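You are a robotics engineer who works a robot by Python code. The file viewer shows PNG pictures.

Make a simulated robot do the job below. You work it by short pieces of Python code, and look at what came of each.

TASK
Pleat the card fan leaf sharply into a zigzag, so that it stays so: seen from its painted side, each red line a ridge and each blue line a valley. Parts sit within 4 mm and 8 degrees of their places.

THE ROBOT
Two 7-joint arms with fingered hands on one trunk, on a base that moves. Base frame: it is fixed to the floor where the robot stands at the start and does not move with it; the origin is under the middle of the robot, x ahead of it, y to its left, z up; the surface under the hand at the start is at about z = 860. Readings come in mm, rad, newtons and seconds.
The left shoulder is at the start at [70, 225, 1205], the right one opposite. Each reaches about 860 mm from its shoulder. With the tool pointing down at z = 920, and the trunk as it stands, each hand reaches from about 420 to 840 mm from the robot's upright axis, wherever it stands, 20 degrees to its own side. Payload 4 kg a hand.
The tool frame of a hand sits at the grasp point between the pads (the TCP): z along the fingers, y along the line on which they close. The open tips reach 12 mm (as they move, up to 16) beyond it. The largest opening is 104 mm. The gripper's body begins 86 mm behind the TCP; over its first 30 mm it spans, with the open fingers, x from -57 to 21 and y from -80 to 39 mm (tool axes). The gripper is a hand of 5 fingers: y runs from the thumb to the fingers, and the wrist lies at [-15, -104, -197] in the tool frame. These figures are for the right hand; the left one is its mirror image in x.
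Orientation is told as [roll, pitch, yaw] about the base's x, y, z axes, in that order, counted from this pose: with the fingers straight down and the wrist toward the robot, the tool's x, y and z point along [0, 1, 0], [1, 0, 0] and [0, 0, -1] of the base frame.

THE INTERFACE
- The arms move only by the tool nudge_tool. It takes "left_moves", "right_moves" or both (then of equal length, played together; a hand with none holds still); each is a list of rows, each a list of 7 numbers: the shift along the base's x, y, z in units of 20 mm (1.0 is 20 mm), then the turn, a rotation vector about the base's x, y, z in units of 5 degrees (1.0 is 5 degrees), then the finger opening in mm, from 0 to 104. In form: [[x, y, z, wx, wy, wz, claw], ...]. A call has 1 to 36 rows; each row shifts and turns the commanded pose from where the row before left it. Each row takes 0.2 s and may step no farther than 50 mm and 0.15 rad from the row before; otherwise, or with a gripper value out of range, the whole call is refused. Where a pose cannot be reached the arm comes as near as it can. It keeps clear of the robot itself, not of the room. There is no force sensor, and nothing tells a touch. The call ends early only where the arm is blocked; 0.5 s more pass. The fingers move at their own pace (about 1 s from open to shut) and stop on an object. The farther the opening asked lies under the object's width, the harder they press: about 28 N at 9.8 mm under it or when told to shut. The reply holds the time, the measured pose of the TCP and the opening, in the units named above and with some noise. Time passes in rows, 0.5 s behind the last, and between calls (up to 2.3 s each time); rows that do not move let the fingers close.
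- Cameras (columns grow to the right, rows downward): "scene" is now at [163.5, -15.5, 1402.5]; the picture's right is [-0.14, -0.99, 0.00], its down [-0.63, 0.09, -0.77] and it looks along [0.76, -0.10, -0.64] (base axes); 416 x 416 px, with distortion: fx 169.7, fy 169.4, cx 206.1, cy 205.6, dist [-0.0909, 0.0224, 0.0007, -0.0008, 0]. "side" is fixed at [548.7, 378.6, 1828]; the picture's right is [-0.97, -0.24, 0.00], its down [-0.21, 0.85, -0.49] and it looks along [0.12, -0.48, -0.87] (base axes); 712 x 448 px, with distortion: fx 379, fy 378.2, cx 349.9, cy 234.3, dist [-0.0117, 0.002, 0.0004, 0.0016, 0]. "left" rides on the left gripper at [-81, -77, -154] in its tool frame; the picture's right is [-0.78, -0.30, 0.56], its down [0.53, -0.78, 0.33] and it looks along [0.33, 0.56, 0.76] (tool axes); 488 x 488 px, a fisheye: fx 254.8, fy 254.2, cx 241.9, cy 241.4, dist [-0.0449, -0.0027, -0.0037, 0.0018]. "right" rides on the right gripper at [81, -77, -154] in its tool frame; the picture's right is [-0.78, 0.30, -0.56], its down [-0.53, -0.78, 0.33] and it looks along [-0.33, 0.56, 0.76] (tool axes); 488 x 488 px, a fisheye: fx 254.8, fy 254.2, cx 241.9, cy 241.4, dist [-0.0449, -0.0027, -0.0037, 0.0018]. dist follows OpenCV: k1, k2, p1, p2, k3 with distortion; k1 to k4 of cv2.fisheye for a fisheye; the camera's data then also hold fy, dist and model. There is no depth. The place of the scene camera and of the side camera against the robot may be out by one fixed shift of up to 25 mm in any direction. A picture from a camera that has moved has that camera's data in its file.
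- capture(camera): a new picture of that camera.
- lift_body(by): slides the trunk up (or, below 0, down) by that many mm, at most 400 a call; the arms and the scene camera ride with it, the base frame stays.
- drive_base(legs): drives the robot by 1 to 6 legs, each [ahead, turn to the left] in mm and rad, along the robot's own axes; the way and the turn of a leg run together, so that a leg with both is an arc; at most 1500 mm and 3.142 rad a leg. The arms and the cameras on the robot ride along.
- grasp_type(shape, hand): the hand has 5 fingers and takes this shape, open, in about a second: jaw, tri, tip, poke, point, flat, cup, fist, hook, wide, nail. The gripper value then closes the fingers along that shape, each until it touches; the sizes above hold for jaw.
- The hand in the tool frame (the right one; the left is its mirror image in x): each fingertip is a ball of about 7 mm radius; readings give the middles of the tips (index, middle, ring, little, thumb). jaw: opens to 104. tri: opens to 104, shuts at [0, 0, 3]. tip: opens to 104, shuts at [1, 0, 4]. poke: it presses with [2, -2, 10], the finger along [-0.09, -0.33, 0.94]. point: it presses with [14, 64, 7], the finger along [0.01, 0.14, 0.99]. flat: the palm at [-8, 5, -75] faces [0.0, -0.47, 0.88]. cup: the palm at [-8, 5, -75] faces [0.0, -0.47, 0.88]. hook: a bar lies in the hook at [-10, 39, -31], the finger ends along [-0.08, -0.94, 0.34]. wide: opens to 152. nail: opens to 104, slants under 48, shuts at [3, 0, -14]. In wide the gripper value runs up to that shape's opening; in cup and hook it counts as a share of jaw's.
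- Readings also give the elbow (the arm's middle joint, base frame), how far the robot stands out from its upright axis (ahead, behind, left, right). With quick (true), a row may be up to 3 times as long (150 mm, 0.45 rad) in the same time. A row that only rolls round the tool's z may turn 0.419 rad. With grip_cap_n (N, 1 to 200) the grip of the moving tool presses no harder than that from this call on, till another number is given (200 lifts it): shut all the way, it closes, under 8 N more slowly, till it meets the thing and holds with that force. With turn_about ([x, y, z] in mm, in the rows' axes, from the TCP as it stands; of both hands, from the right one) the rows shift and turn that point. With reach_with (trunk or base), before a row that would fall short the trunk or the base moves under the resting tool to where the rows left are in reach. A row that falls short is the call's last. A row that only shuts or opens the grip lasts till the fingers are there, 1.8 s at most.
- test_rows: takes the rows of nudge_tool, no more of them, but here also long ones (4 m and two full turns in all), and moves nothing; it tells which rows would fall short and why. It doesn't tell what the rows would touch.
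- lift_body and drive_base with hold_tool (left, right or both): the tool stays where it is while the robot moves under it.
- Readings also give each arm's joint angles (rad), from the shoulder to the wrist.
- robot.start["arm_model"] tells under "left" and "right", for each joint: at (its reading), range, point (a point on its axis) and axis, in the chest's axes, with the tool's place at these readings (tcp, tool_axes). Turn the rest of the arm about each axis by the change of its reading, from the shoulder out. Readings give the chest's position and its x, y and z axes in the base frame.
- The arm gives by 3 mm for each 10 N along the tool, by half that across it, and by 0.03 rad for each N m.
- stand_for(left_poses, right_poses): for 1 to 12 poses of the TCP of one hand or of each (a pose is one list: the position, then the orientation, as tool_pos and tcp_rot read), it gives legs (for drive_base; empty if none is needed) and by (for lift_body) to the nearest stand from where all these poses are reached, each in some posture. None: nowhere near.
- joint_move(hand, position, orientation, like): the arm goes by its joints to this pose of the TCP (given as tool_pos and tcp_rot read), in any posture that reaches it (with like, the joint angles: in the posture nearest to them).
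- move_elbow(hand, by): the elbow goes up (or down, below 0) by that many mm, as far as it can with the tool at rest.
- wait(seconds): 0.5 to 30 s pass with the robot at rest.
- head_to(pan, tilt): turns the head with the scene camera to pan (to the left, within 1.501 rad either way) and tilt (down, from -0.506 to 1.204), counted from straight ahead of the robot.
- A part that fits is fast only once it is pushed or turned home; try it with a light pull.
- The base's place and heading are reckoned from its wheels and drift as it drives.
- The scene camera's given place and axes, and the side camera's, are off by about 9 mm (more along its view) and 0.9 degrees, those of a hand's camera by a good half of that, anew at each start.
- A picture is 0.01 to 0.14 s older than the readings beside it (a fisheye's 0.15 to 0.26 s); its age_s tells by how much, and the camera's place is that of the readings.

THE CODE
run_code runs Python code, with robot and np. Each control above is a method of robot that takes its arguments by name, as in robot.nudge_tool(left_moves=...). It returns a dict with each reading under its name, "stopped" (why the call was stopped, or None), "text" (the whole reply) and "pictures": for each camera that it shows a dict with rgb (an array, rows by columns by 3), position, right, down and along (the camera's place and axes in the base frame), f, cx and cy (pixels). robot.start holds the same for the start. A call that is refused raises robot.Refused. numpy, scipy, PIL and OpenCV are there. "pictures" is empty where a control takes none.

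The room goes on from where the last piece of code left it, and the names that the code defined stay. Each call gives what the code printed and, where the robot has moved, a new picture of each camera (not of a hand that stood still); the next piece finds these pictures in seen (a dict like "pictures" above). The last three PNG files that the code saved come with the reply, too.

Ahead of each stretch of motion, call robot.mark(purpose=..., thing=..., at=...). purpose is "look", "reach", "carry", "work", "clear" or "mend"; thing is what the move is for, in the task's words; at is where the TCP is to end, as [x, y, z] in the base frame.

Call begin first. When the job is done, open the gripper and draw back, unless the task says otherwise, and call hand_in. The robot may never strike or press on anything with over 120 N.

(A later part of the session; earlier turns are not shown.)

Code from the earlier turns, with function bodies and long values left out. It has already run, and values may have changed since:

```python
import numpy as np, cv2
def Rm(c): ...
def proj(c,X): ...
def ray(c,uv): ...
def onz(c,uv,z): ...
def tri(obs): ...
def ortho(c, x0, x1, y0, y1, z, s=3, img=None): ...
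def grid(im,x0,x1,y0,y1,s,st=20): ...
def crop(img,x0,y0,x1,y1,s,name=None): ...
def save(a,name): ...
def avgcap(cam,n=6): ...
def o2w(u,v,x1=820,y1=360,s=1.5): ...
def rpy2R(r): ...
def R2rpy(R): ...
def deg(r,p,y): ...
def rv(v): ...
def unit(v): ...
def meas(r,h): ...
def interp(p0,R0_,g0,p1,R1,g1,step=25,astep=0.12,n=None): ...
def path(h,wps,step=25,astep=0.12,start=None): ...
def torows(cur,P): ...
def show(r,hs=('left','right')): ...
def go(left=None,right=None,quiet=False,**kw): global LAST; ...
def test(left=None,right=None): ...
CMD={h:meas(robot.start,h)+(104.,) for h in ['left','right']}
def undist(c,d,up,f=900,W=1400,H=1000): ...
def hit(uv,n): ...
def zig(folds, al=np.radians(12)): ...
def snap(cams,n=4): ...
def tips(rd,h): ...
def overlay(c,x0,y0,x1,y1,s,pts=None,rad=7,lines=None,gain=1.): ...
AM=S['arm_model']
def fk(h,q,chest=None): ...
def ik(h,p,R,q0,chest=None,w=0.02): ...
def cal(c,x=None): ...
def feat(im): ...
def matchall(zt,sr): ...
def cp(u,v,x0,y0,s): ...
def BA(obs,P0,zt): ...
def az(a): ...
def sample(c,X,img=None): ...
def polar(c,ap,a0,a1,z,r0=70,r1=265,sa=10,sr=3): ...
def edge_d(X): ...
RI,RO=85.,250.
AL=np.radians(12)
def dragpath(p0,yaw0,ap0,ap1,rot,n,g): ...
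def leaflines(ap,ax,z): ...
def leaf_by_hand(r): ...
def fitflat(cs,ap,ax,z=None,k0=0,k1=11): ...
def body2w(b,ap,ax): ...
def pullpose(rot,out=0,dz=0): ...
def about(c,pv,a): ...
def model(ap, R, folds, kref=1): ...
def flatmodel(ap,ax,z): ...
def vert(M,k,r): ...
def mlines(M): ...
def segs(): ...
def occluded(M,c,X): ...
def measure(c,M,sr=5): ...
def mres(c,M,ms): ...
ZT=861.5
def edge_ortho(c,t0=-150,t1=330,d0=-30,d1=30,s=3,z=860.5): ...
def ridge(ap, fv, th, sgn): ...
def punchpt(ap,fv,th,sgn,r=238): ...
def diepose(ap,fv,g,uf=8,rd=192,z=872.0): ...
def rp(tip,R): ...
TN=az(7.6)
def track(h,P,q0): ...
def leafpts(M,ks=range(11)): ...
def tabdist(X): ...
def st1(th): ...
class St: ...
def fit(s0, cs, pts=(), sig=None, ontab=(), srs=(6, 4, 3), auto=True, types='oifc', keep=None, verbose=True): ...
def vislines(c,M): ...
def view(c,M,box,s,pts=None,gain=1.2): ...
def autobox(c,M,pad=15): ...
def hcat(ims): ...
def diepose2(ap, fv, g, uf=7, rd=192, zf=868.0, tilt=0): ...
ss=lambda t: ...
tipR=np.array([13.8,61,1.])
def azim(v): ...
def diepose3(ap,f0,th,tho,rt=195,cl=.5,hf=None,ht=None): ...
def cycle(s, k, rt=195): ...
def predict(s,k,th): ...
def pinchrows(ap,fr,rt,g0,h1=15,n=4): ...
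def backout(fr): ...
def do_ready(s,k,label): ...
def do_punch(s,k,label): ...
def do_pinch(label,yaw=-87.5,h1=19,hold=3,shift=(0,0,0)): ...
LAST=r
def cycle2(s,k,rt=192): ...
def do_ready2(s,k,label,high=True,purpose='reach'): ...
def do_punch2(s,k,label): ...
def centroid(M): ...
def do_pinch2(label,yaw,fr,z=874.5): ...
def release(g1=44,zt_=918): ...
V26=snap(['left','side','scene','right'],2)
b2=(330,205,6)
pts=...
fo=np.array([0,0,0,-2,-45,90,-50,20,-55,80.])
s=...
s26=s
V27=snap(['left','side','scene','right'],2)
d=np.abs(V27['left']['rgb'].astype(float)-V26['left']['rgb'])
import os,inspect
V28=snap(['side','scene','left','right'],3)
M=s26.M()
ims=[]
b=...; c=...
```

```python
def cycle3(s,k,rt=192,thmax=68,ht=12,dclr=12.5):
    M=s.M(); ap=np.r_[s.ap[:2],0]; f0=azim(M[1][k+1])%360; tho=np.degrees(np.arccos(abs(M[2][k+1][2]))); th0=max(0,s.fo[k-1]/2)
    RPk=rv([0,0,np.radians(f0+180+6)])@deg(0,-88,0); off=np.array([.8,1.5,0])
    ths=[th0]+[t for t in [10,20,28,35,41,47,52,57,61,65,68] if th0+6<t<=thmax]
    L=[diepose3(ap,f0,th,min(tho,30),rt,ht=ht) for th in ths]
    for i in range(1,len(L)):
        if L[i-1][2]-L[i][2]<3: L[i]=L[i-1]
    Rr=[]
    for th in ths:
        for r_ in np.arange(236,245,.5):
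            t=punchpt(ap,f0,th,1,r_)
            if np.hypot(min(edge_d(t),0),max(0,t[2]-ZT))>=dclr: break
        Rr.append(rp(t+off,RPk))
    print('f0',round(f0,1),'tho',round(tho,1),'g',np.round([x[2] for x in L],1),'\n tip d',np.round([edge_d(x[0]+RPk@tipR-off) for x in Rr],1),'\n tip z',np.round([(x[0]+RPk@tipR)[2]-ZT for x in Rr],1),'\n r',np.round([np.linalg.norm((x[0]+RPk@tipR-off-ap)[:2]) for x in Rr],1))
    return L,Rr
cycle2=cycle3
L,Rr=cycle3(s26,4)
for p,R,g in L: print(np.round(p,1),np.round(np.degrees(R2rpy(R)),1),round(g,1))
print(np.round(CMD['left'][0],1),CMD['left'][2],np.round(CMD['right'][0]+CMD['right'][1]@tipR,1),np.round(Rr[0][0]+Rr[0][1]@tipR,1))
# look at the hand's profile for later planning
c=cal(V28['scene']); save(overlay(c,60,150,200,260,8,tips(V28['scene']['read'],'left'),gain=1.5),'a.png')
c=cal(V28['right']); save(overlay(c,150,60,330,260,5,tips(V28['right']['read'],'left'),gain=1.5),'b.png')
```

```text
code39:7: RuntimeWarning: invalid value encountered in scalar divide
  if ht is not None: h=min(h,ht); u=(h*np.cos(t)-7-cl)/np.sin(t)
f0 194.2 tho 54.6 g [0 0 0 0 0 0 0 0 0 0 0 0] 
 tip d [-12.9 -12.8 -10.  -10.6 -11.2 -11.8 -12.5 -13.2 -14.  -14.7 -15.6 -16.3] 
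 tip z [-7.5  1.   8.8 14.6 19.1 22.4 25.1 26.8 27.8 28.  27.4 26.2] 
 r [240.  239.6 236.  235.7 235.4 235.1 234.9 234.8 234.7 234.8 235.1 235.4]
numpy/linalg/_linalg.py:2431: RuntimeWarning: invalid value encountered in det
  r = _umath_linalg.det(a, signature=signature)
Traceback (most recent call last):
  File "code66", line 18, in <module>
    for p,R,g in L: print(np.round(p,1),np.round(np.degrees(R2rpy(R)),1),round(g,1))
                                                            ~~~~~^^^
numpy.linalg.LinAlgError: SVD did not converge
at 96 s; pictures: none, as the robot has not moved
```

```python
def cycle3(s,k,rt=192,thmax=68,ht=12,dclr=12.5):
    M=s.M(); ap=np.r_[s.ap[:2],0]; f0=azim(M[1][k+1])%360; tho=np.degrees(np.arccos(abs(M[2][k+1][2]))); th0=max(0.2,s.fo[k-1]/2)
    RPk=rv([0,0,np.radians(f0+180+6)])@deg(0,-88,0); off=np.array([.8,1.5,0])
    ths=[th0]+[t for t in [10,20,28,35,41,47,52,57,61,65,68] if th0+6<t<=thmax]
    L=[diepose3(ap,f0,th,min(tho,30),rt,ht=ht) for th in ths]
    for i in range(1,len(L)):
        if L[i-1][2]-L[i][2]<3: L[i]=L[i-1]
    Rr=[]
    for th in ths:
        for r_ in np.arange(236,245,.5):
            t=punchpt(ap,f0,th,1,r_)
            if np.hypot(min(edge_d(t),0),max(0,t[2]-ZT))>=dclr: break
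        Rr.append(rp(t+off,RPk))
    print('f0',round(f0,1),'tho',round(tho,1),'g',np.round([x[2] for x in L],1),'\n tip d',np.round([edge_d(x[0]+RPk@tipR-off) for x in Rr],1),'\n tip z',np.round([(x[0]+RPk@tipR)[2]-ZT for x in Rr],1),'\n r',np.round([np.linalg.norm((x[0]+RPk@tipR-off-ap)[:2]) for x in Rr],1))
    return L,Rr
cycle2=cycle3
L,Rr=cycle3(s26,4)
for p,R,g in L: print(np.round(p,1),np.round(np.degrees(R2rpy(R)),1),round(g,1))
print(np.round(CMD['left'][0],1),CMD['left'][2],np.round(CMD['right'][0]+CMD['right'][1]@tipR,1),np.round(Rr[0][0]+Rr[0][1]@tipR,1))
c=cal(V28['scene']); save(overlay(c,60,150,200,260,8,tips(V28['scene']['read'],'left'),gain=1.5),'a.png')
c=cal(V28['right']); save(overlay(c,150,60,330,260,5,tips(V28['right']['read'],'left'),gain=1.5),'b.png')
```

```text
f0 194.2 tho 54.6 g [63.8 63.8 60.6 57.  53.1 49.2 44.7 40.4 35.9 32.  27.9 24.8] 
 tip d [-12.9 -12.8 -10.  -10.6 -11.2 -11.8 -12.5 -13.2 -14.  -14.7 -15.6 -16.3] 
 tip z [-7.3  1.   8.8 14.6 19.1 22.4 25.1 26.8 27.8 28.  27.4 26.2] 
 r [240.  239.6 236.  235.7 235.4 235.1 234.9 234.8 234.7 234.8 235.1 235.4]
[515.6  35.7 872.6] [  0.   -0.6 -51.8] 63.8
[515.6  35.7 872.6] [  0.   -0.6 -51.8] 63.8
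[513.6  37.6 873. ] [  0.   -0.  -53.3] 60.6
[511.7  39.1 873.1] [  0.    0.2 -54.6] 57.0
[509.8  40.6 873.3] [  0.    0.5 -56.1] 53.1
[507.8  42.3 873.4] [ -0.    0.8 -57.6] 49.2
[505.7  44.2 873.6] [  0.    1.1 -59.3] 44.7
[503.9  46.1 873.7] [ -0.    1.5 -60.9] 40.4
[502.   48.2 873.9] [ -0.    2.  -62.6] 35.9
[500.5  50.1 874. ] [  0.    2.5 -64.1] 32.0
[499.   52.1 874.1] [  0.    3.1 -65.6] 27.9
[497.9  53.8 874.2] [  0.    3.7 -66.7] 24.8
[498.   90.8 918. ] 54.0 [402.7  89.7 841.7] [462.5  11.  854.2]
Traceback (most recent call last):
  File "code67", line 20, in <module>
    c=cal(V28['scene']); save(overlay(c,60,150,200,260,8,tips(V28['scene']['read'],'left'),gain=1.5),'a.png')
                                                         ~~~~^^^^^^^^^^^^^^^^^^^^^^^^^^^^^
  File "code9", line 4, in tips
    p,R=meas(rd,h); return p+np.array(rd[h+'_fingertips'])@R.T
        ~~~~^^^^^^
KeyError: 'left_tool_pos'
at 96 s; pictures: none, as the robot has not moved
```

```python
r=do_ready2(s26,4,'fourth'); print(r['time_s'])
V29=snap(['side','scene','left','right'],2)
M=s26.M(); T=list(tips(r,'left'))+[tips(r,'right')[0]]
print(np.round(T,1))
ims=[]
for n in ['left','scene','side']:
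    c=cal(V29[n]); b=autobox(c,M,25); sc=750/max(b[2]-b[0],b[3]-b[1]); ims.append(view(c,M,b,sc,T))
save(hcat(ims),'a.png')
```

```text
f0 194.2 tho 54.6 g [63.8 63.8 60.6 57.  53.1 49.2 44.7 40.4 35.9 32.  27.9 24.8] 
 tip d [-12.9 -12.8 -10.  -10.6 -11.2 -11.8 -12.5 -13.2 -14.  -14.7 -15.6 -16.3] 
 tip z [-7.3  1.   8.8 14.6 19.1 22.4 25.1 26.8 27.8 28.  27.4 26.2] 
 r [240.  239.6 236.  235.7 235.4 235.1 234.9 234.8 234.7 234.8 235.1 235.4]
left pos [515.6  35.3 871.8] rpy [  0.2  -0.7 -51.6] grip 63.5 err [-0.  -0.4 -0.8] [ 0.  -0.2  0.3] q [ 1.48  0.67 -1.55  1.9   1.25 -0.95  0.42]
right pos [462.4  -4.8 787.6] rpy [ -0.9 -87.6  21.1] grip 0.1 err [-1.9 -1.8  2.4] [-0.2  0.4  0.1] q [ 0.55  0.48 -1.67  1.6  -1.77 -1.44  2.22]
98.2
[[534.8   0.3 868.6]
 [548.1  11.5 868.1]
 [561.   21.7 872.8]
 [575.1  29.  885. ]
 [490.7  66.2 868.6]
 [459.5   9.4 850.9]]
at 98 s; pictures: scene, right, left, side, a.png
```

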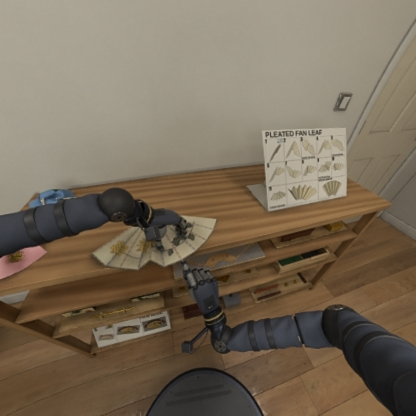

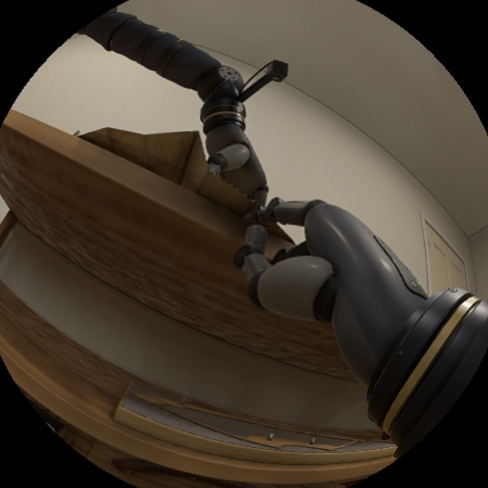

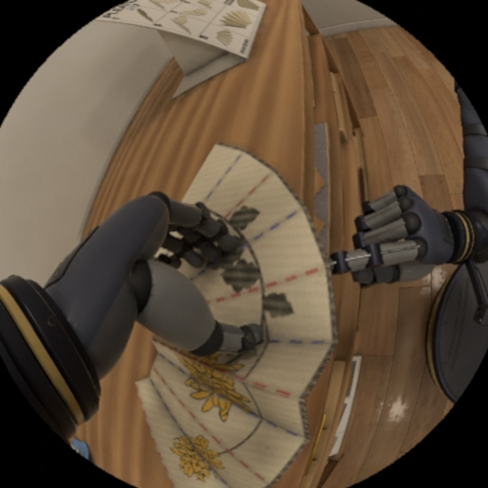

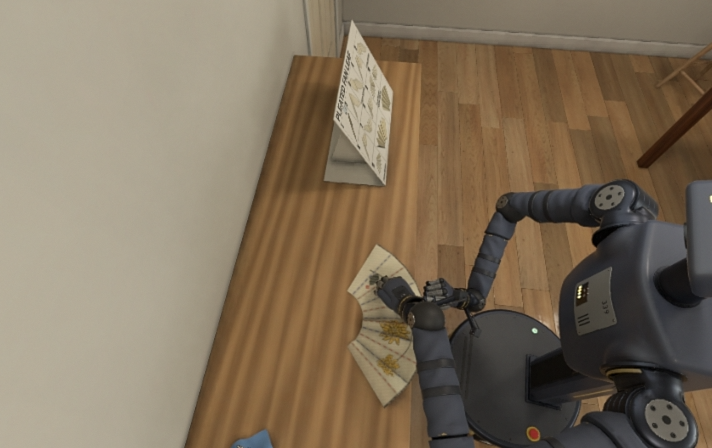

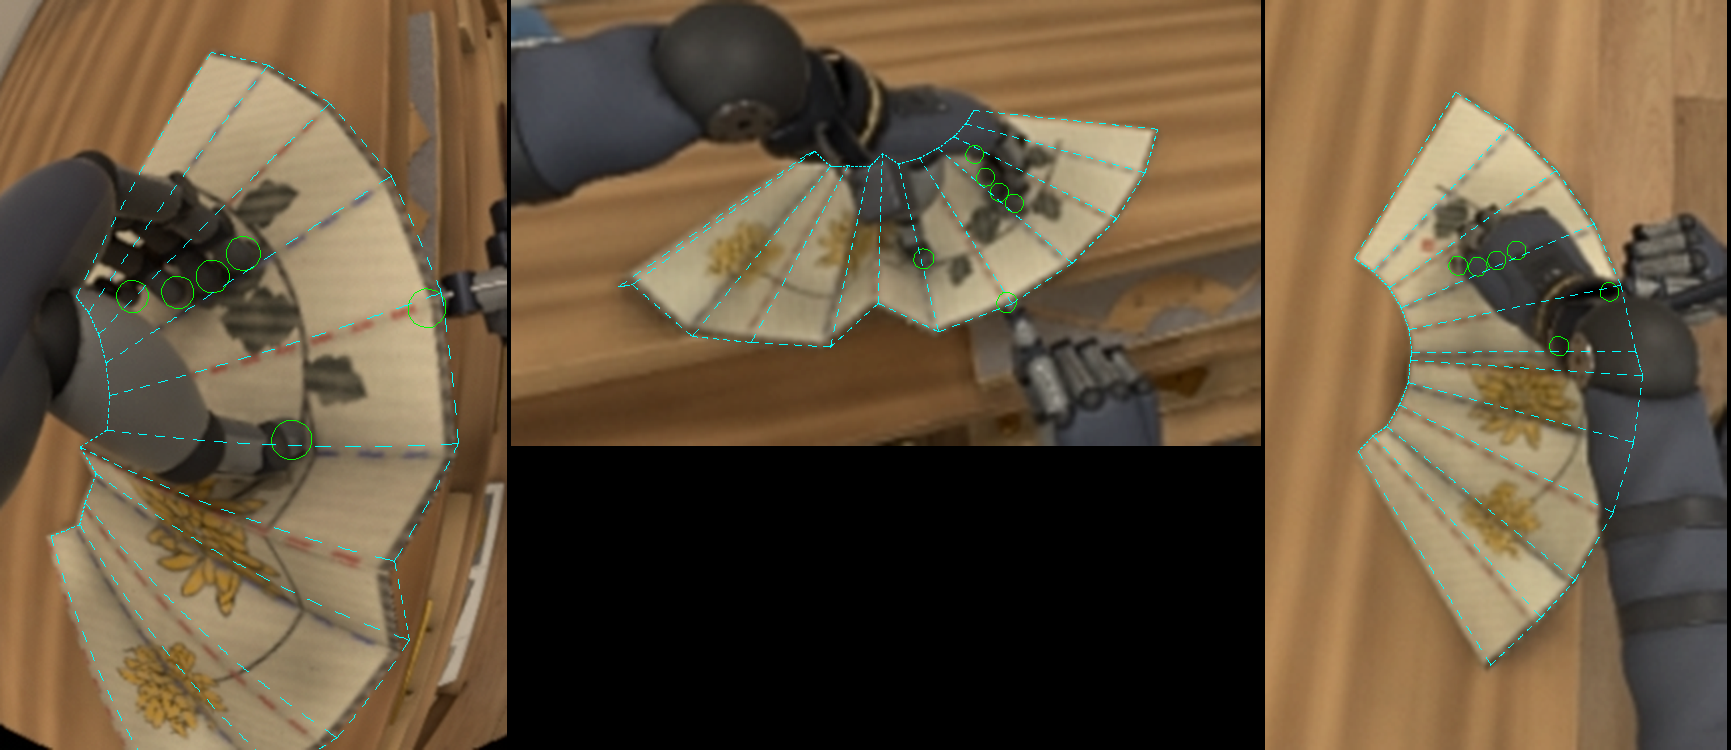

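```python
s29=fit(s26,[V29['left'],V29['side']],sig=np.r_[5,5,1,.5,.5,3,[2]*4,[8]*6],ontab=(0,1,3,5,9),srs=(6,5,4,3))
M=s29.M(); ims=[]
for c in s29.C:
    b=autobox(c,M,25); sc=850/max(b[2]-b[0],b[3]-b[1]); ims.append(view(c,M,b,sc,T))
save(hcat(ims),'a.png')
t=T[-1]-s29.ap; print(azim(t)%360,np.linalg.norm(t[:2]),edge_d(T[-1]))
```

```text
apex [677.5 115.7 861.7] edge_d 215.0 folds [ -0.1  -1.2   2.1  -3.5 -53.7  95.6 -44.9  15.4 -52.2  78.5]
 azim [-106.6 -118.6 -130.6 -142.6 -154.5 -166.5 -173.4  177.5  165.5  153.8  144.5  135.3]
 z_out [ 0.8 -0.1 -0.8 -0.5 -2.  -0.1 42.8  8.6 11.5  0.  33.1 -0.5]
 z_in [ 0.4  0.1 -0.1 -0.  -0.5  0.1 14.7  3.1  4.   0.1 11.4 -0.1]
 d_out [112.7  67.5  28.8  -1.8 -22.9 -33.7 -31.3 -31.  -16.4   7.2  34.1  62.2]
 sd folds [0.8 1.3 1.2 1.8 1.8 1.1 2.4 2.9 2.2 2.6] rms 0.46 [34, 56]
205.986212305011 242.46475050685652 -15.059149093417691
at 98 s; pictures: a.png
```

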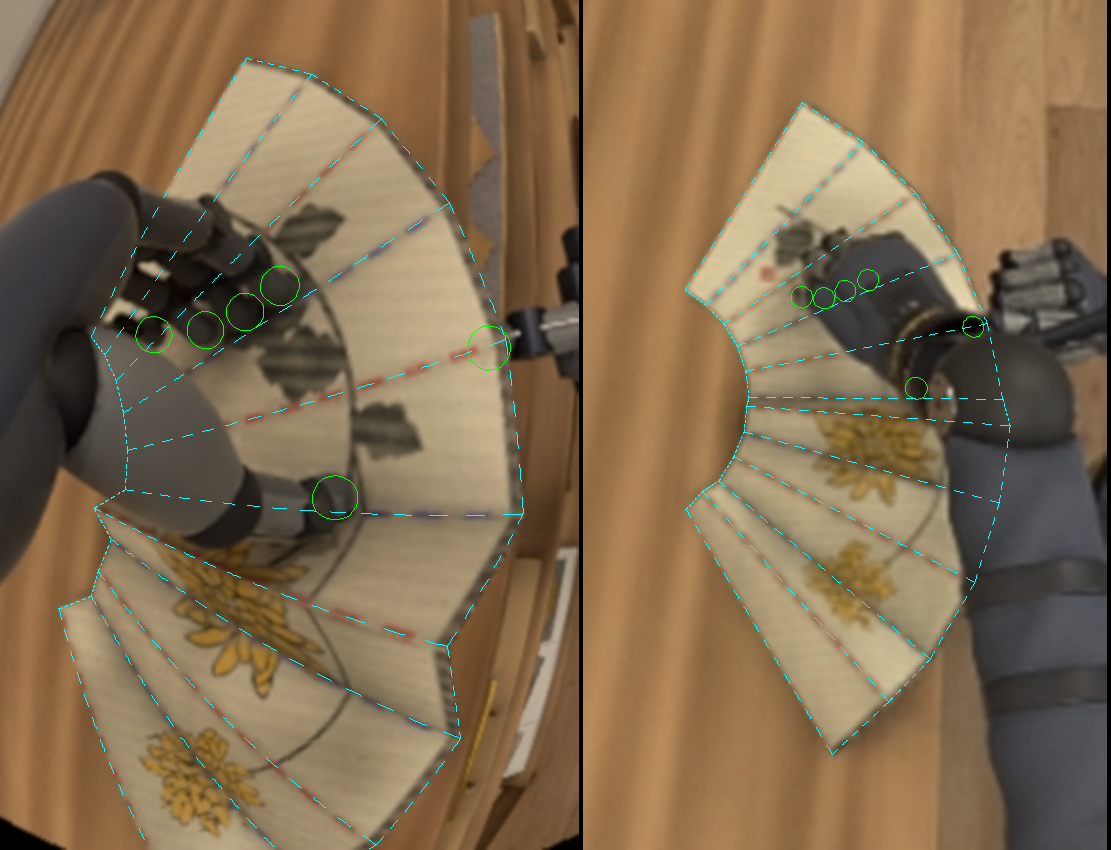

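```python
L,Rr=cycle3(s29,4,dclr=11.5)
L=[(p,R,CMD['left'][2] if abs(g-CMD['left'][2])<3 else g) for p,R,g in L]
Rr=[(p+TN*1.0,R,g) for p,R,g in Rr]
robot.mark(purpose='work',thing='card fan leaf: raise the fourth ridge',at=list(Rr[-1][0]))
r=go(left=L+[L[-1]]*2,right=Rr); print(r['time_s'])
V30=snap(['side','scene','left','right'],1)
T=list(tips(r,'left'))+[tips(r,'right')[0]]; print(np.round(T,1))
sp=predict(s29,4,66); M=sp.M(); ims=[]
for n in ['left','scene','side']:
    c=cal(V30[n]); b=autobox(c,s29.M(),25); sc=750/max(b[2]-b[0],b[3]-b[1]); ims.append(overlay(c,*b,sc,T,gain=1.2))
save(hcat(ims),'a.png'); print(robot.capture(camera='left')['time_s'])
```

```text
f0 193.5 tho 55.7 g [63.8 63.8 60.6 57.  53.1 49.2 44.7 40.4 35.9 32.  27.9 24.8] 
 tip d [-11.5 -11.8 -10.4 -11.  -11.5 -12.1 -12.8 -13.4 -14.2 -14.9 -15.7 -16.5] 
 tip z [-7.3  1.   8.8 14.6 19.1 22.4 25.1 26.8 27.8 28.  27.4 26.2] 
 r [238.  238.1 236.  235.7 235.4 235.1 234.9 234.8 234.7 234.8 235.1 235.4]
left pos [499.   54.9 875.2] rpy [  0.2   3.2 -67.3] grip 36.8 err [ 1.5 -1.4  1. ] [-0.4 -0.3  0.2] q [ 1.49  0.7  -1.52  1.86  1.52 -1.   -0.02]
right pos [455.4  29.3 827.3] rpy [ -4.4 -88.1  23.8] grip 96.0 err [-1.7 -1.2  0.5] [-0.1 -0.1  0. ] q [ 0.57  0.42 -1.66  1.7  -1.73 -1.41  2.06]
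101.0
[[503.2  28.6 870.8]
 [520.3  33.2 870.4]
 [533.3  41.4 874. ]
 [547.6  48.  886.1]
 [492.4  73.4 873.6]
 [452.7  43.4 888.9]]
Traceback (most recent call last):
  File "code70", line 11, in <module>
    save(hcat(ims),'a.png'); print(robot.capture(camera='left')['time_s'])
                                   ~~~~~~~~~~~~~~~~~~~~~~~~~~~~^^^^^^^^^^
KeyError: 'time_s'
at 101 s; pictures: scene, right, left, side, a.png
```

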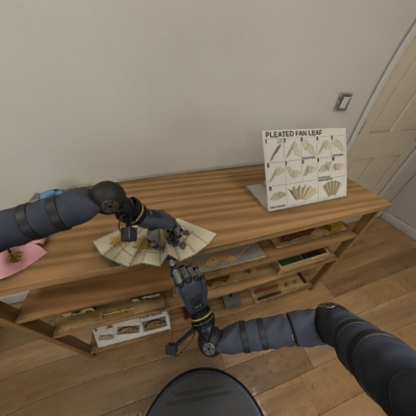

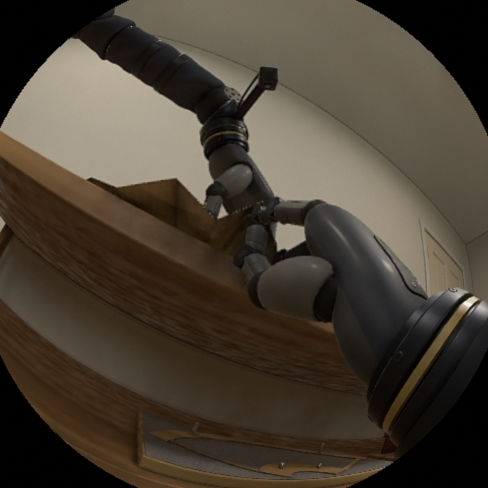

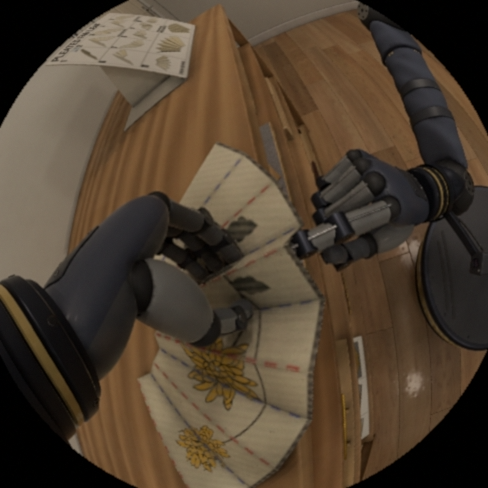

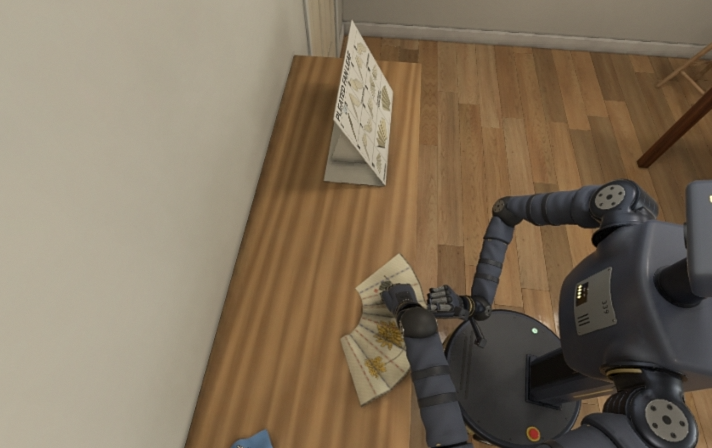

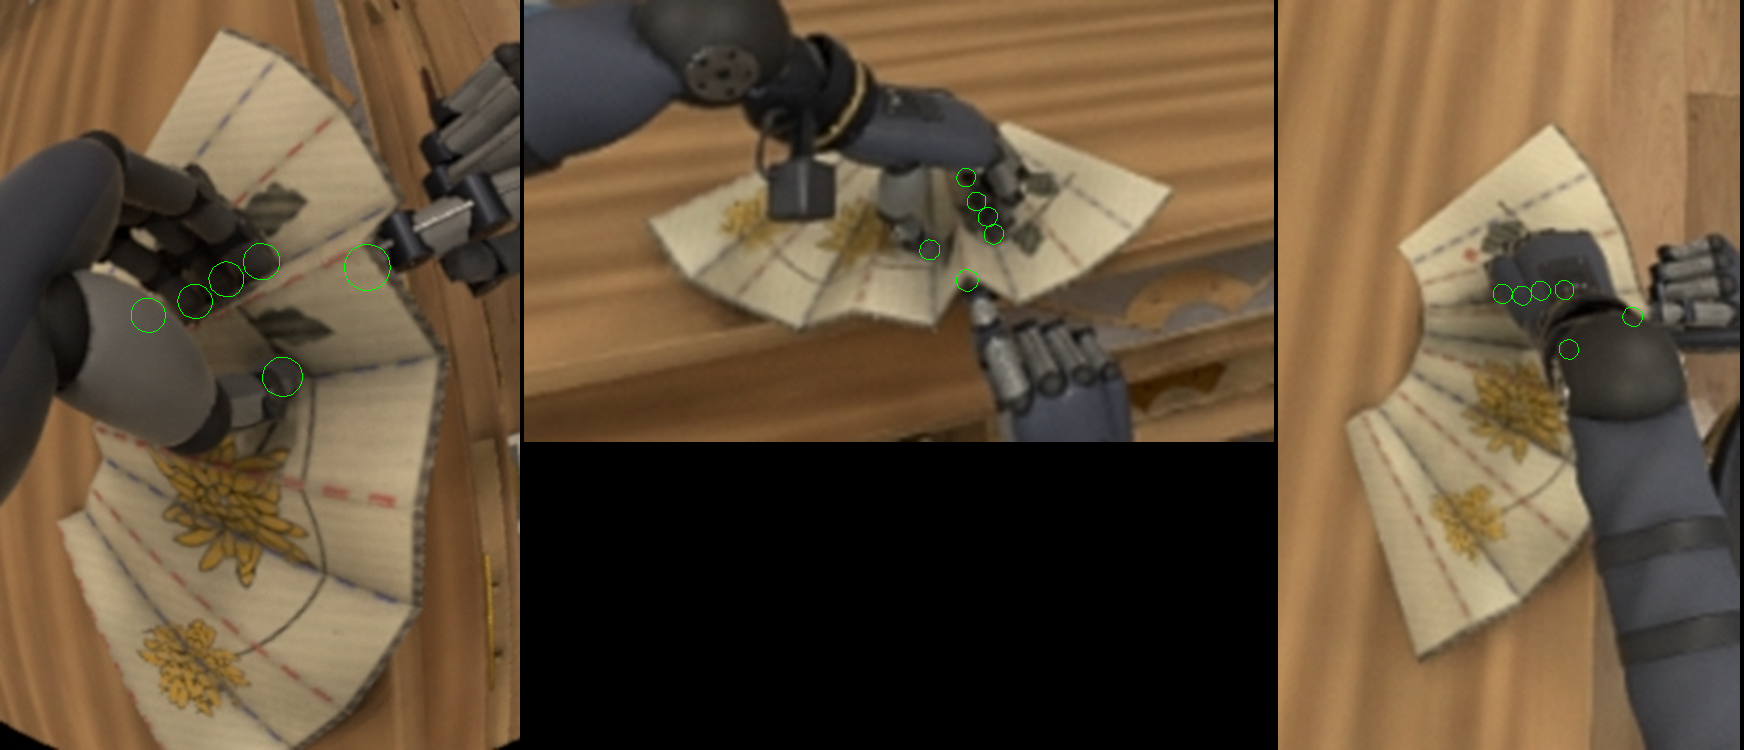

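```python
save(hcat([crop(V30['left']['rgb'],120,120,360,488,3),crop(V30['side']['rgb'],320,240,440,420,6)]),'a.png')
```

```text
at 101 s; pictures: a.png
```

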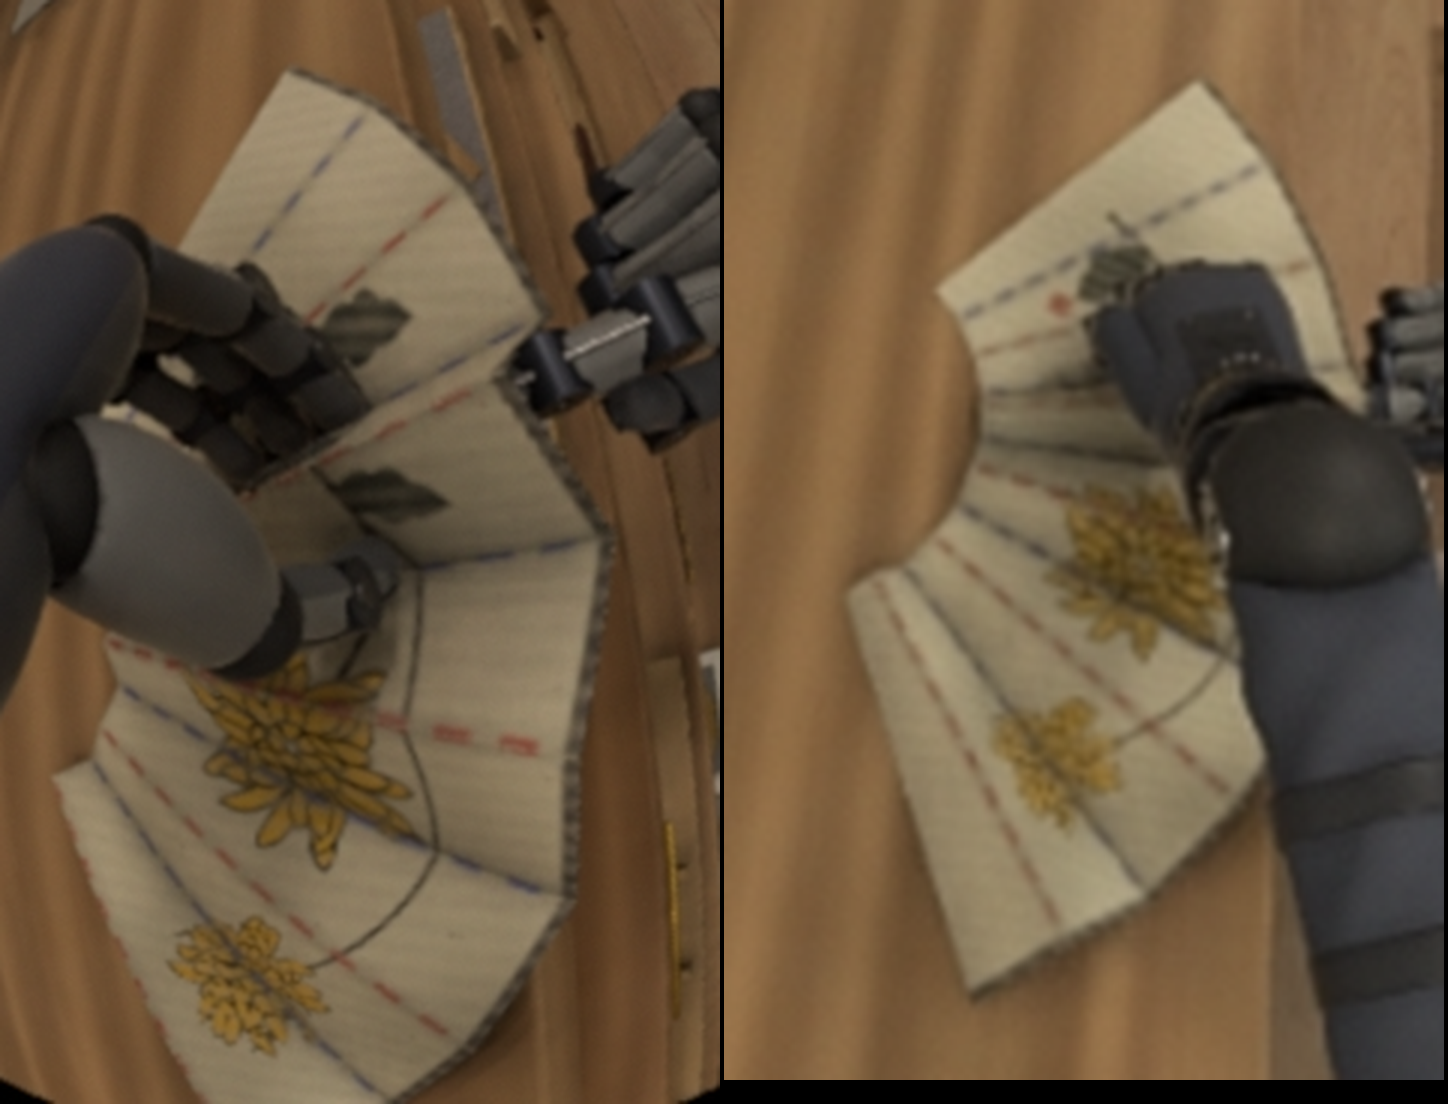

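```python
Lc=lambda u,v:cp(u,v,120,120,3); Sc=lambda u,v:cp(u-724,v,320,240,6)
pts=[(0,0,RO,Lc(290,69)),(0,1,RO,Lc(378,102)),(0,2,RO,Lc(470,183)),(0,3,RO,Lc(548,317)),(0,4,RO,Lc(508,376)),(0,5,RO,Lc(612,538)),(0,6,RO,Lc(582,758)),(0,7,RO,Lc(576,900)),(0,8,RO,Lc(484,1058)),(0,10,RI,Lc(53,777)),(0,9,RI,Lc(93,762)),(0,7,RI,Lc(118,686)),
(1,0,RO,Sc(1202,78)),(1,1,RO,Sc(1272,161)),(1,0,RI,Sc(937,291)),(1,11,RO,Sc(972,1000)),(1,11,RI,Sc(846,595)),(1,9,RO,Sc(1153,897)),(1,8,RO,Sc(1251,812))]
s30=fit(predict(s29,4,60),[V30['left'],V30['side']],pts=pts,sig=np.r_[15,15,2,3,3,15,[6]*2,[30]*8],ontab=(),srs=(3,3))
M=s30.M(); ims=[]
for c in s30.C:
    b=autobox(c,M,25); sc=850/max(b[2]-b[0],b[3]-b[1]); ims.append(view(c,M,b,sc,T))
save(hcat(ims),'a.png')
```

```text
apex [683.9  89.4 862.3] edge_d 217.9 folds [  0.5  -4.6 -51.8 112.2 -85.8  58.7 -43.7  25.3 -54.   79.9]
 azim [-126.2 -138.2 -150.2 -162.2 -169.  -175.5  173.9  163.7  151.9  140.2  131.1  121.9]
 z_out [ 0.4  0.2 -0.4  3.2 46.1  2.1 26.5 -0.8 10.  -2.3 31.4 -2.5]
 z_in [ 0.6  0.6  0.4  1.6 16.2  1.2  9.5  0.2  3.9 -0.3 11.2 -0.3]
 d_out [ 44.9  11.1 -13.6 -28.1 -27.5 -31.8 -23.7 -10.6  15.   48.5  81.1 115. ]
 sd folds [1.4 1.5 1.3 0.7 1.  1.1 1.6 2.4 2.2 1.8] rms 0.89 [34, 56]
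 pt res [0.6 0.4 0.9 2.  0.6 1.2 0.7 0.5 3.8 0.9 0.8 0.3 0.3 0.1 0.6 0.2 0.5 0.9 2. ]
at 101 s; pictures: a.png
```

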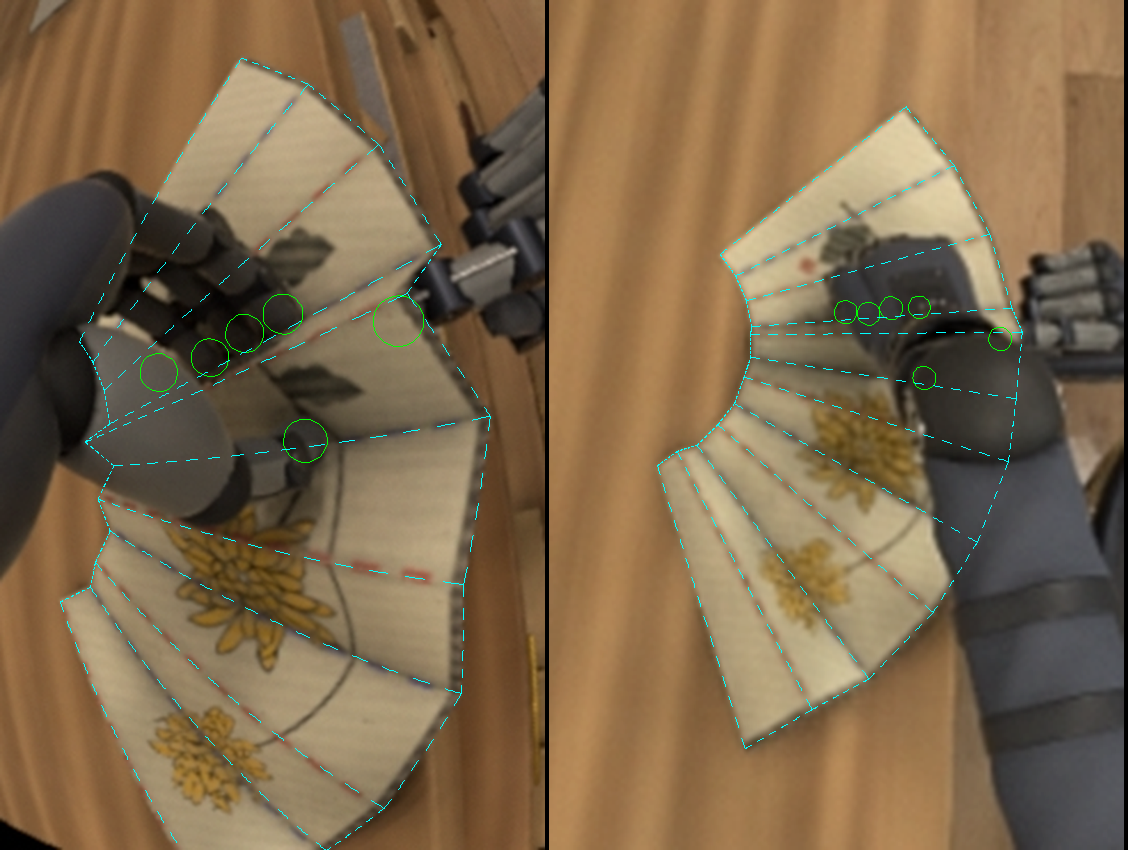

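```python
def leanpose(Txy,yaw,tilt,ga,hf=8.6):
    R=rv([0,0,np.radians(yaw)])@deg(0,tilt,0); Ft=np.array([2,7+ga/2,3.8]); Tt=np.array([1.2,-7.5-ga/2,3.1])
    p=np.r_[Txy[:2],0]-R@Tt; p[2]=ZT+hf-(R@Ft)[2]; return p,R,(p+R@Tt)[2]-ZT
ap=s30.ap; T0=T[4]
sched=[(34,-70,6,24.8,0),(31,-73,8.5,24.8,.3),(28,-76,10.5,24.8,.6),(26,-79,12,21.5,.9),(24,-81,13,18.2,1.2),(22,-82.5,14,18.2,1.5),(20,-84,15,15,1.8),(18,-85,16,11.8,2.1),(17,-86,17,11.8,2.4)]
PL=[]
for ga,yaw,tilt,g,dphi in sched:
    Tx=ap+rv([0,0,-np.radians(dphi)])@(T0-ap); p,R,h=leanpose(Tx,yaw,tilt,ga); PL.append((p,R,g)); print(np.round(p,1),round(h,1))
PR=backout(191)
P2=[]
for ga,yaw,tilt,g,dphi in [(13,-88,19,0,3.5),(10,-90,21.5,0,5),(7,-92,24,0,6.5),(5,-94,26,0,8),(4,-95.5,27,0,9.5)]:
    Tx=ap+rv([0,0,-np.radians(dphi)])@(T0-ap); p,R,h=leanpose(Tx,yaw,tilt,ga); P2.append((p,R,g)); print(np.round(p,1),round(h,1))
print(test(left=PL+P2,right=PR)); print(np.round(track('left',PL+P2,r['left_joint angles'])[[0,8,-1]],2)); print(AM['left']['range'])
```

```text
[499.8  49.8 876.4] 14.4
[498.   51.9 877.2] 16.0
[496.4  54.1 877.7] 17.0
[495.   55.9 878. ] 17.7
[494.   57.8 878.1] 17.9
[493.3  59.7 878.1] 18.1
[492.7  61.7 878.2] 18.2
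[492.2  63.7 878.2] 18.2
[491.9  65.2 878.3] 18.5
[491.1  70.9 878.1] 18.2
[490.6  77.4 878. ] 18.2
[490.3  83.9 877.8] 18.0
[490.2  90.  877.7] 17.8
[490.3  95.5 877.6] 17.6
every row is in reach
left fingertips at the last pose, as now bent (base frame): [[482.0, 74.0, 862.0], [499.0, 70.0, 861.0], [515.0, 69.0, 865.0], [529.0, 63.0, 876.0], [493.0, 113.0, 884.0]]
right fingertips at the last pose, as now bent (base frame): [[412.0, 35.0, 844.0], [364.0, -7.0, 777.0], [364.0, -24.0, 774.0], [364.0, -36.0, 774.0], [386.0, 30.0, 814.0]]
[[ 1.51  0.65 -1.52  1.81  1.56 -1.05 -0.07]
 [ 1.56  0.56 -1.55  1.71  1.69 -1.26 -0.37]
 [ 1.61  0.53 -1.6   1.69  1.69 -1.41 -0.51]]
[[-1.15192, 2.96706], [-0.40143, 2.56563], [-2.56563, 2.56563], [0.03491, 2.51327], [-2.86234, 2.86234], [-2.00713, 2.00713], [-3.00197, 3.00197]]
at 101 s; pictures: scene, side
```

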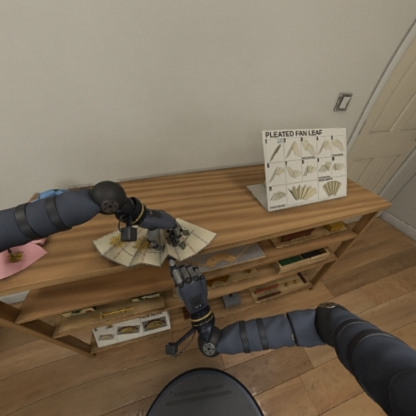

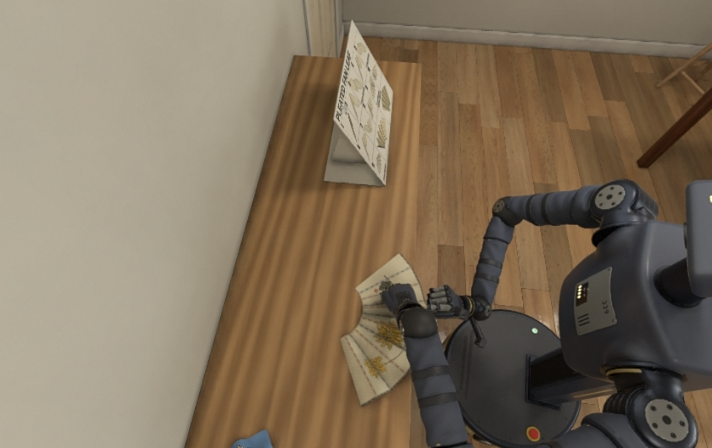

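```python
sched=[(34,-70,5,24.8,0),(31,-73,6.5,24.8,.3),(28,-76,8,24.8,.6),(26,-79,9.5,21.5,.9),(24,-81,11,18.2,1.2),(22,-82.5,12,18.2,1.5),(20,-84,13,15,1.8),(18,-85,14,11.8,2.1),(17,-86,15,11.8,2.4)]
PL=[]
for ga,yaw,tilt,g,dphi in sched:
    Tx=ap+rv([0,0,-np.radians(dphi)])@(T0-ap); p,R,h=leanpose(Tx,yaw,tilt,ga,8.4); PL.append((p,R,g))
PL[0]=(PL[0][0],PL[0][1],CMD['left'][2]); PL[1]=(PL[1][0],PL[1][1],CMD['left'][2]); PL[2]=(PL[2][0],PL[2][1],CMD['left'][2])
robot.mark(purpose='work',thing='card fan leaf: pinch the fourth ridge sharp',at=list(P2[-1][0]))
r=go(left=PL,right=PR); print(r['time_s'])
if r['left_grip_width']<22:
    r=go(left=P2); print(r['time_s'])
V31=snap(['side','scene','left','right'],1)
T=list(tips(r,'left')); print(np.round(T,1))
save(hcat([crop(V31['left']['rgb'],120,120,360,488,3),crop(V31['side']['rgb'],320,240,440,420,6)]),'a.png')
save(hcat([crop(V31['right']['rgb'],60,100,320,300,4),crop(V31['scene']['rgb'],70,180,230,290,6)])*1.4,'b.png')
```

```text
left pos [492.2  63.9 878.8] rpy [  0.   14.8 -86. ] grip 30.8 err [ 0.3 -1.3  1.2] [-0.2 -0.  -0. ] q [ 1.56  0.58 -1.55  1.72  1.7  -1.23 -0.38]
right pos [414.6  20.9 780.8] rpy [ -2.2 -87.9  21.7] grip 0.2 err [-1.3 -1.6  0. ] [-0.1  0.1  0. ] q [ 0.48  0.42 -1.7   1.63 -1.82 -1.5   2.1 ]
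103.3
[[487.5  42.3 869.2]
 [505.4  41.8 869.1]
 [520.7  45.8 874.3]
 [536.   42.4 884.7]
 [491.1  80.9 881.7]]
at 103 s; pictures: scene, right, left, side, a.png
```

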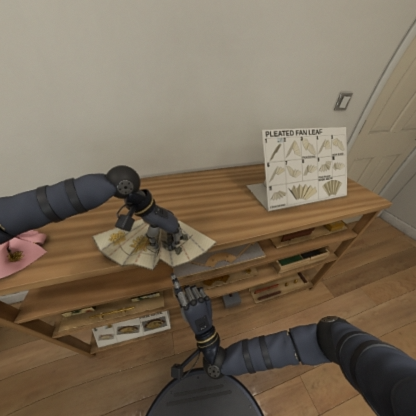

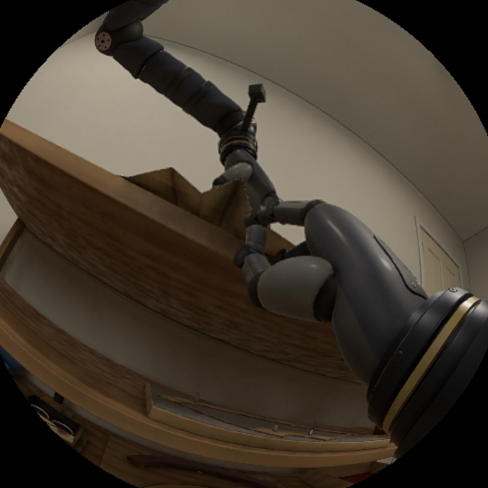

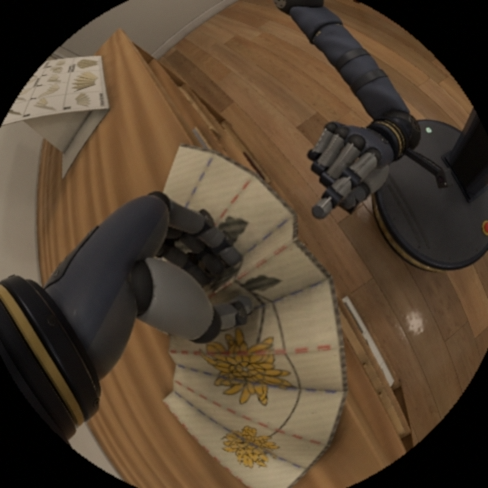

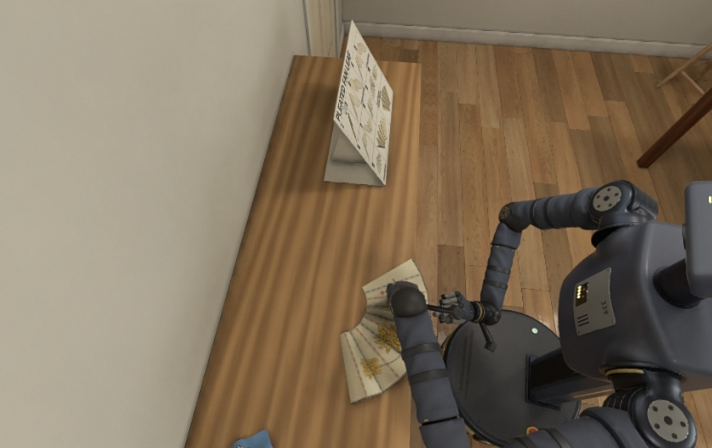

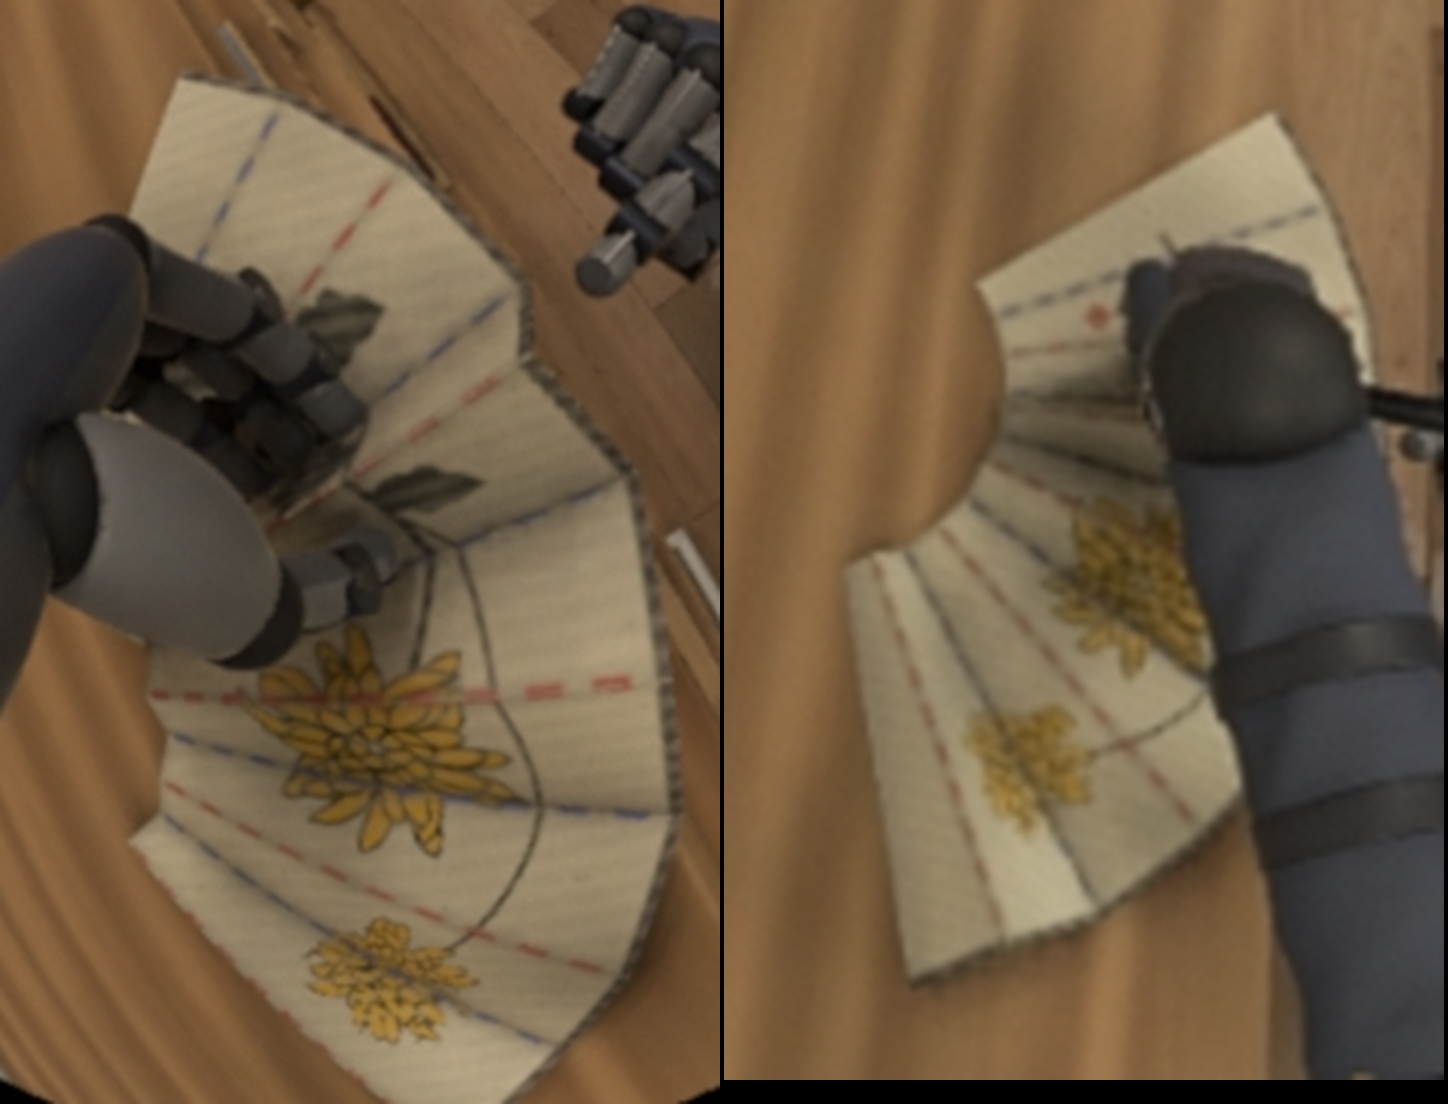

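```python
print(V31['left']['read']); print(r['left_fingertips'])
c=robot.capture(camera='left'); print(c['text'])
pts=[(0,0,RO,Lc(183,74)),(0,1,RO,Lc(283,95)),(0,2,RO,Lc(408,157)),(0,3,RO,Lc(527,284)),(0,4,RO,Lc(534,364)),(0,5,RO,Lc(635,470)),(0,6,RO,Lc(672,680)),(0,7,RO,Lc(683,815)),(0,8,RO,Lc(636,981)),(0,9,RO,Lc(566,1052)),(0,10,RI,Lc(130,842)),(0,9,RI,Lc(162,815)),(0,7,RI,Lc(168,736)),(0,6,RI,Lc(146,694)),
(1,0,RO,Sc(1277,111)),(1,1,RO,Sc(1332,207)),(1,0,RI,Sc(977,283)),(1,11,RO,Sc(912,984)),(1,11,RI,Sc(845,570)),(1,9,RO,Sc(1104,918)),(1,10,RO,Sc(1005,950))]
s31=fit(s30,[V31['left'],V31['side']],pts=pts,sig=np.r_[15,15,2,3,3,15,[6]*2,[30]*8],ontab=(),srs=(3,3))
M=s31.M(); ims=[]
for c in s31.C:
    b=autobox(c,M,25); sc=850/max(b[2]-b[0],b[3]-b[1]); ims.append(view(c,M,b,sc,T))
save(hcat(ims),'a.png')
def tipinfo(M,T):
    for t in T:
        d=t-M[0]; out=[]
        for k in range(11):
            ab=np.linalg.lstsq(np.stack([M[1][k],M[1][k+1]],1),d,rcond=None)[0]; n=d@M[2][k]
            if min(ab)>-25 and abs(n)<16: out.append('P%d n=%.1f s0=%.1f s1=%.1f'%(k+1,n,ab[1]*np.sin(AL),ab[0]*np.sin(AL)))
        print('r %.0f az %.1f h %.1f'%(np.linalg.norm(d),azim(d)%360,t[2]-ZT),out)
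tipinfo(M,T)
```

```text
{}
[[-6.2, 23.0, 3.8], [11.6, 24.7, 3.5], [27.2, 20.5, -0.8], [42.2, 22.2, -12.0], [0.1, -17.2, 1.6]]
taken
apex [676.2  74.  861.2] edge_d 208.2 folds [  1.1  -3.4 -53.4 116.1 -89.   54.  -42.3  27.9 -50.5  79.8]
 azim [-134.7 -146.7 -158.7 -170.6 -177.5  176.7  166.1  155.4  143.8  132.1  122.4  113.8]
 z_out [ 0.2  0.5 -0.4  1.8 44.7 -0.9 23.1 -0.9 12.5  0.3 31.4 -4.8]
 z_in [-0.1 -0.  -0.3  0.4 15.  -0.5  7.7 -0.5  4.1 -0.1 10.5 -1.8]
 d_out [ 10.5 -17.  -34.6 -41.6 -36.7 -37.3 -23.3  -3.3  28.1  66.6 104.  138.6]
 sd folds [1.6 1.6 1.3 0.6 1.2 1.3 1.8 2.2 1.7 1.7] rms 0.73 [36, 54]
 pt res [0.9 1.7 0.7 1.4 0.3 0.5 0.8 0.2 2.2 0.4 0.6 1.  0.3 1.1 0.6 0.8 0.3 0.8 0.4 0.6 0.3]
r 192 az 189.5 h 7.7 ['P3 n=6.4 s0=39.4 s1=0.4', 'P4 n=4.1 s0=4.9 s1=35.0']
r 174 az 190.7 h 7.6 ['P3 n=6.6 s0=32.5 s1=3.7', 'P4 n=6.9 s0=3.1 s1=33.2']
r 159 az 190.3 h 12.8 ['P3 n=11.9 s0=30.9 s1=2.0', 'P4 n=8.7 s0=8.3 s1=24.7']
r 146 az 192.7 h 23.2 []
r 186 az 177.9 h 20.2 ['P5 n=6.8 s0=18.8 s1=20.1']
at 103 s; pictures: a.png
```

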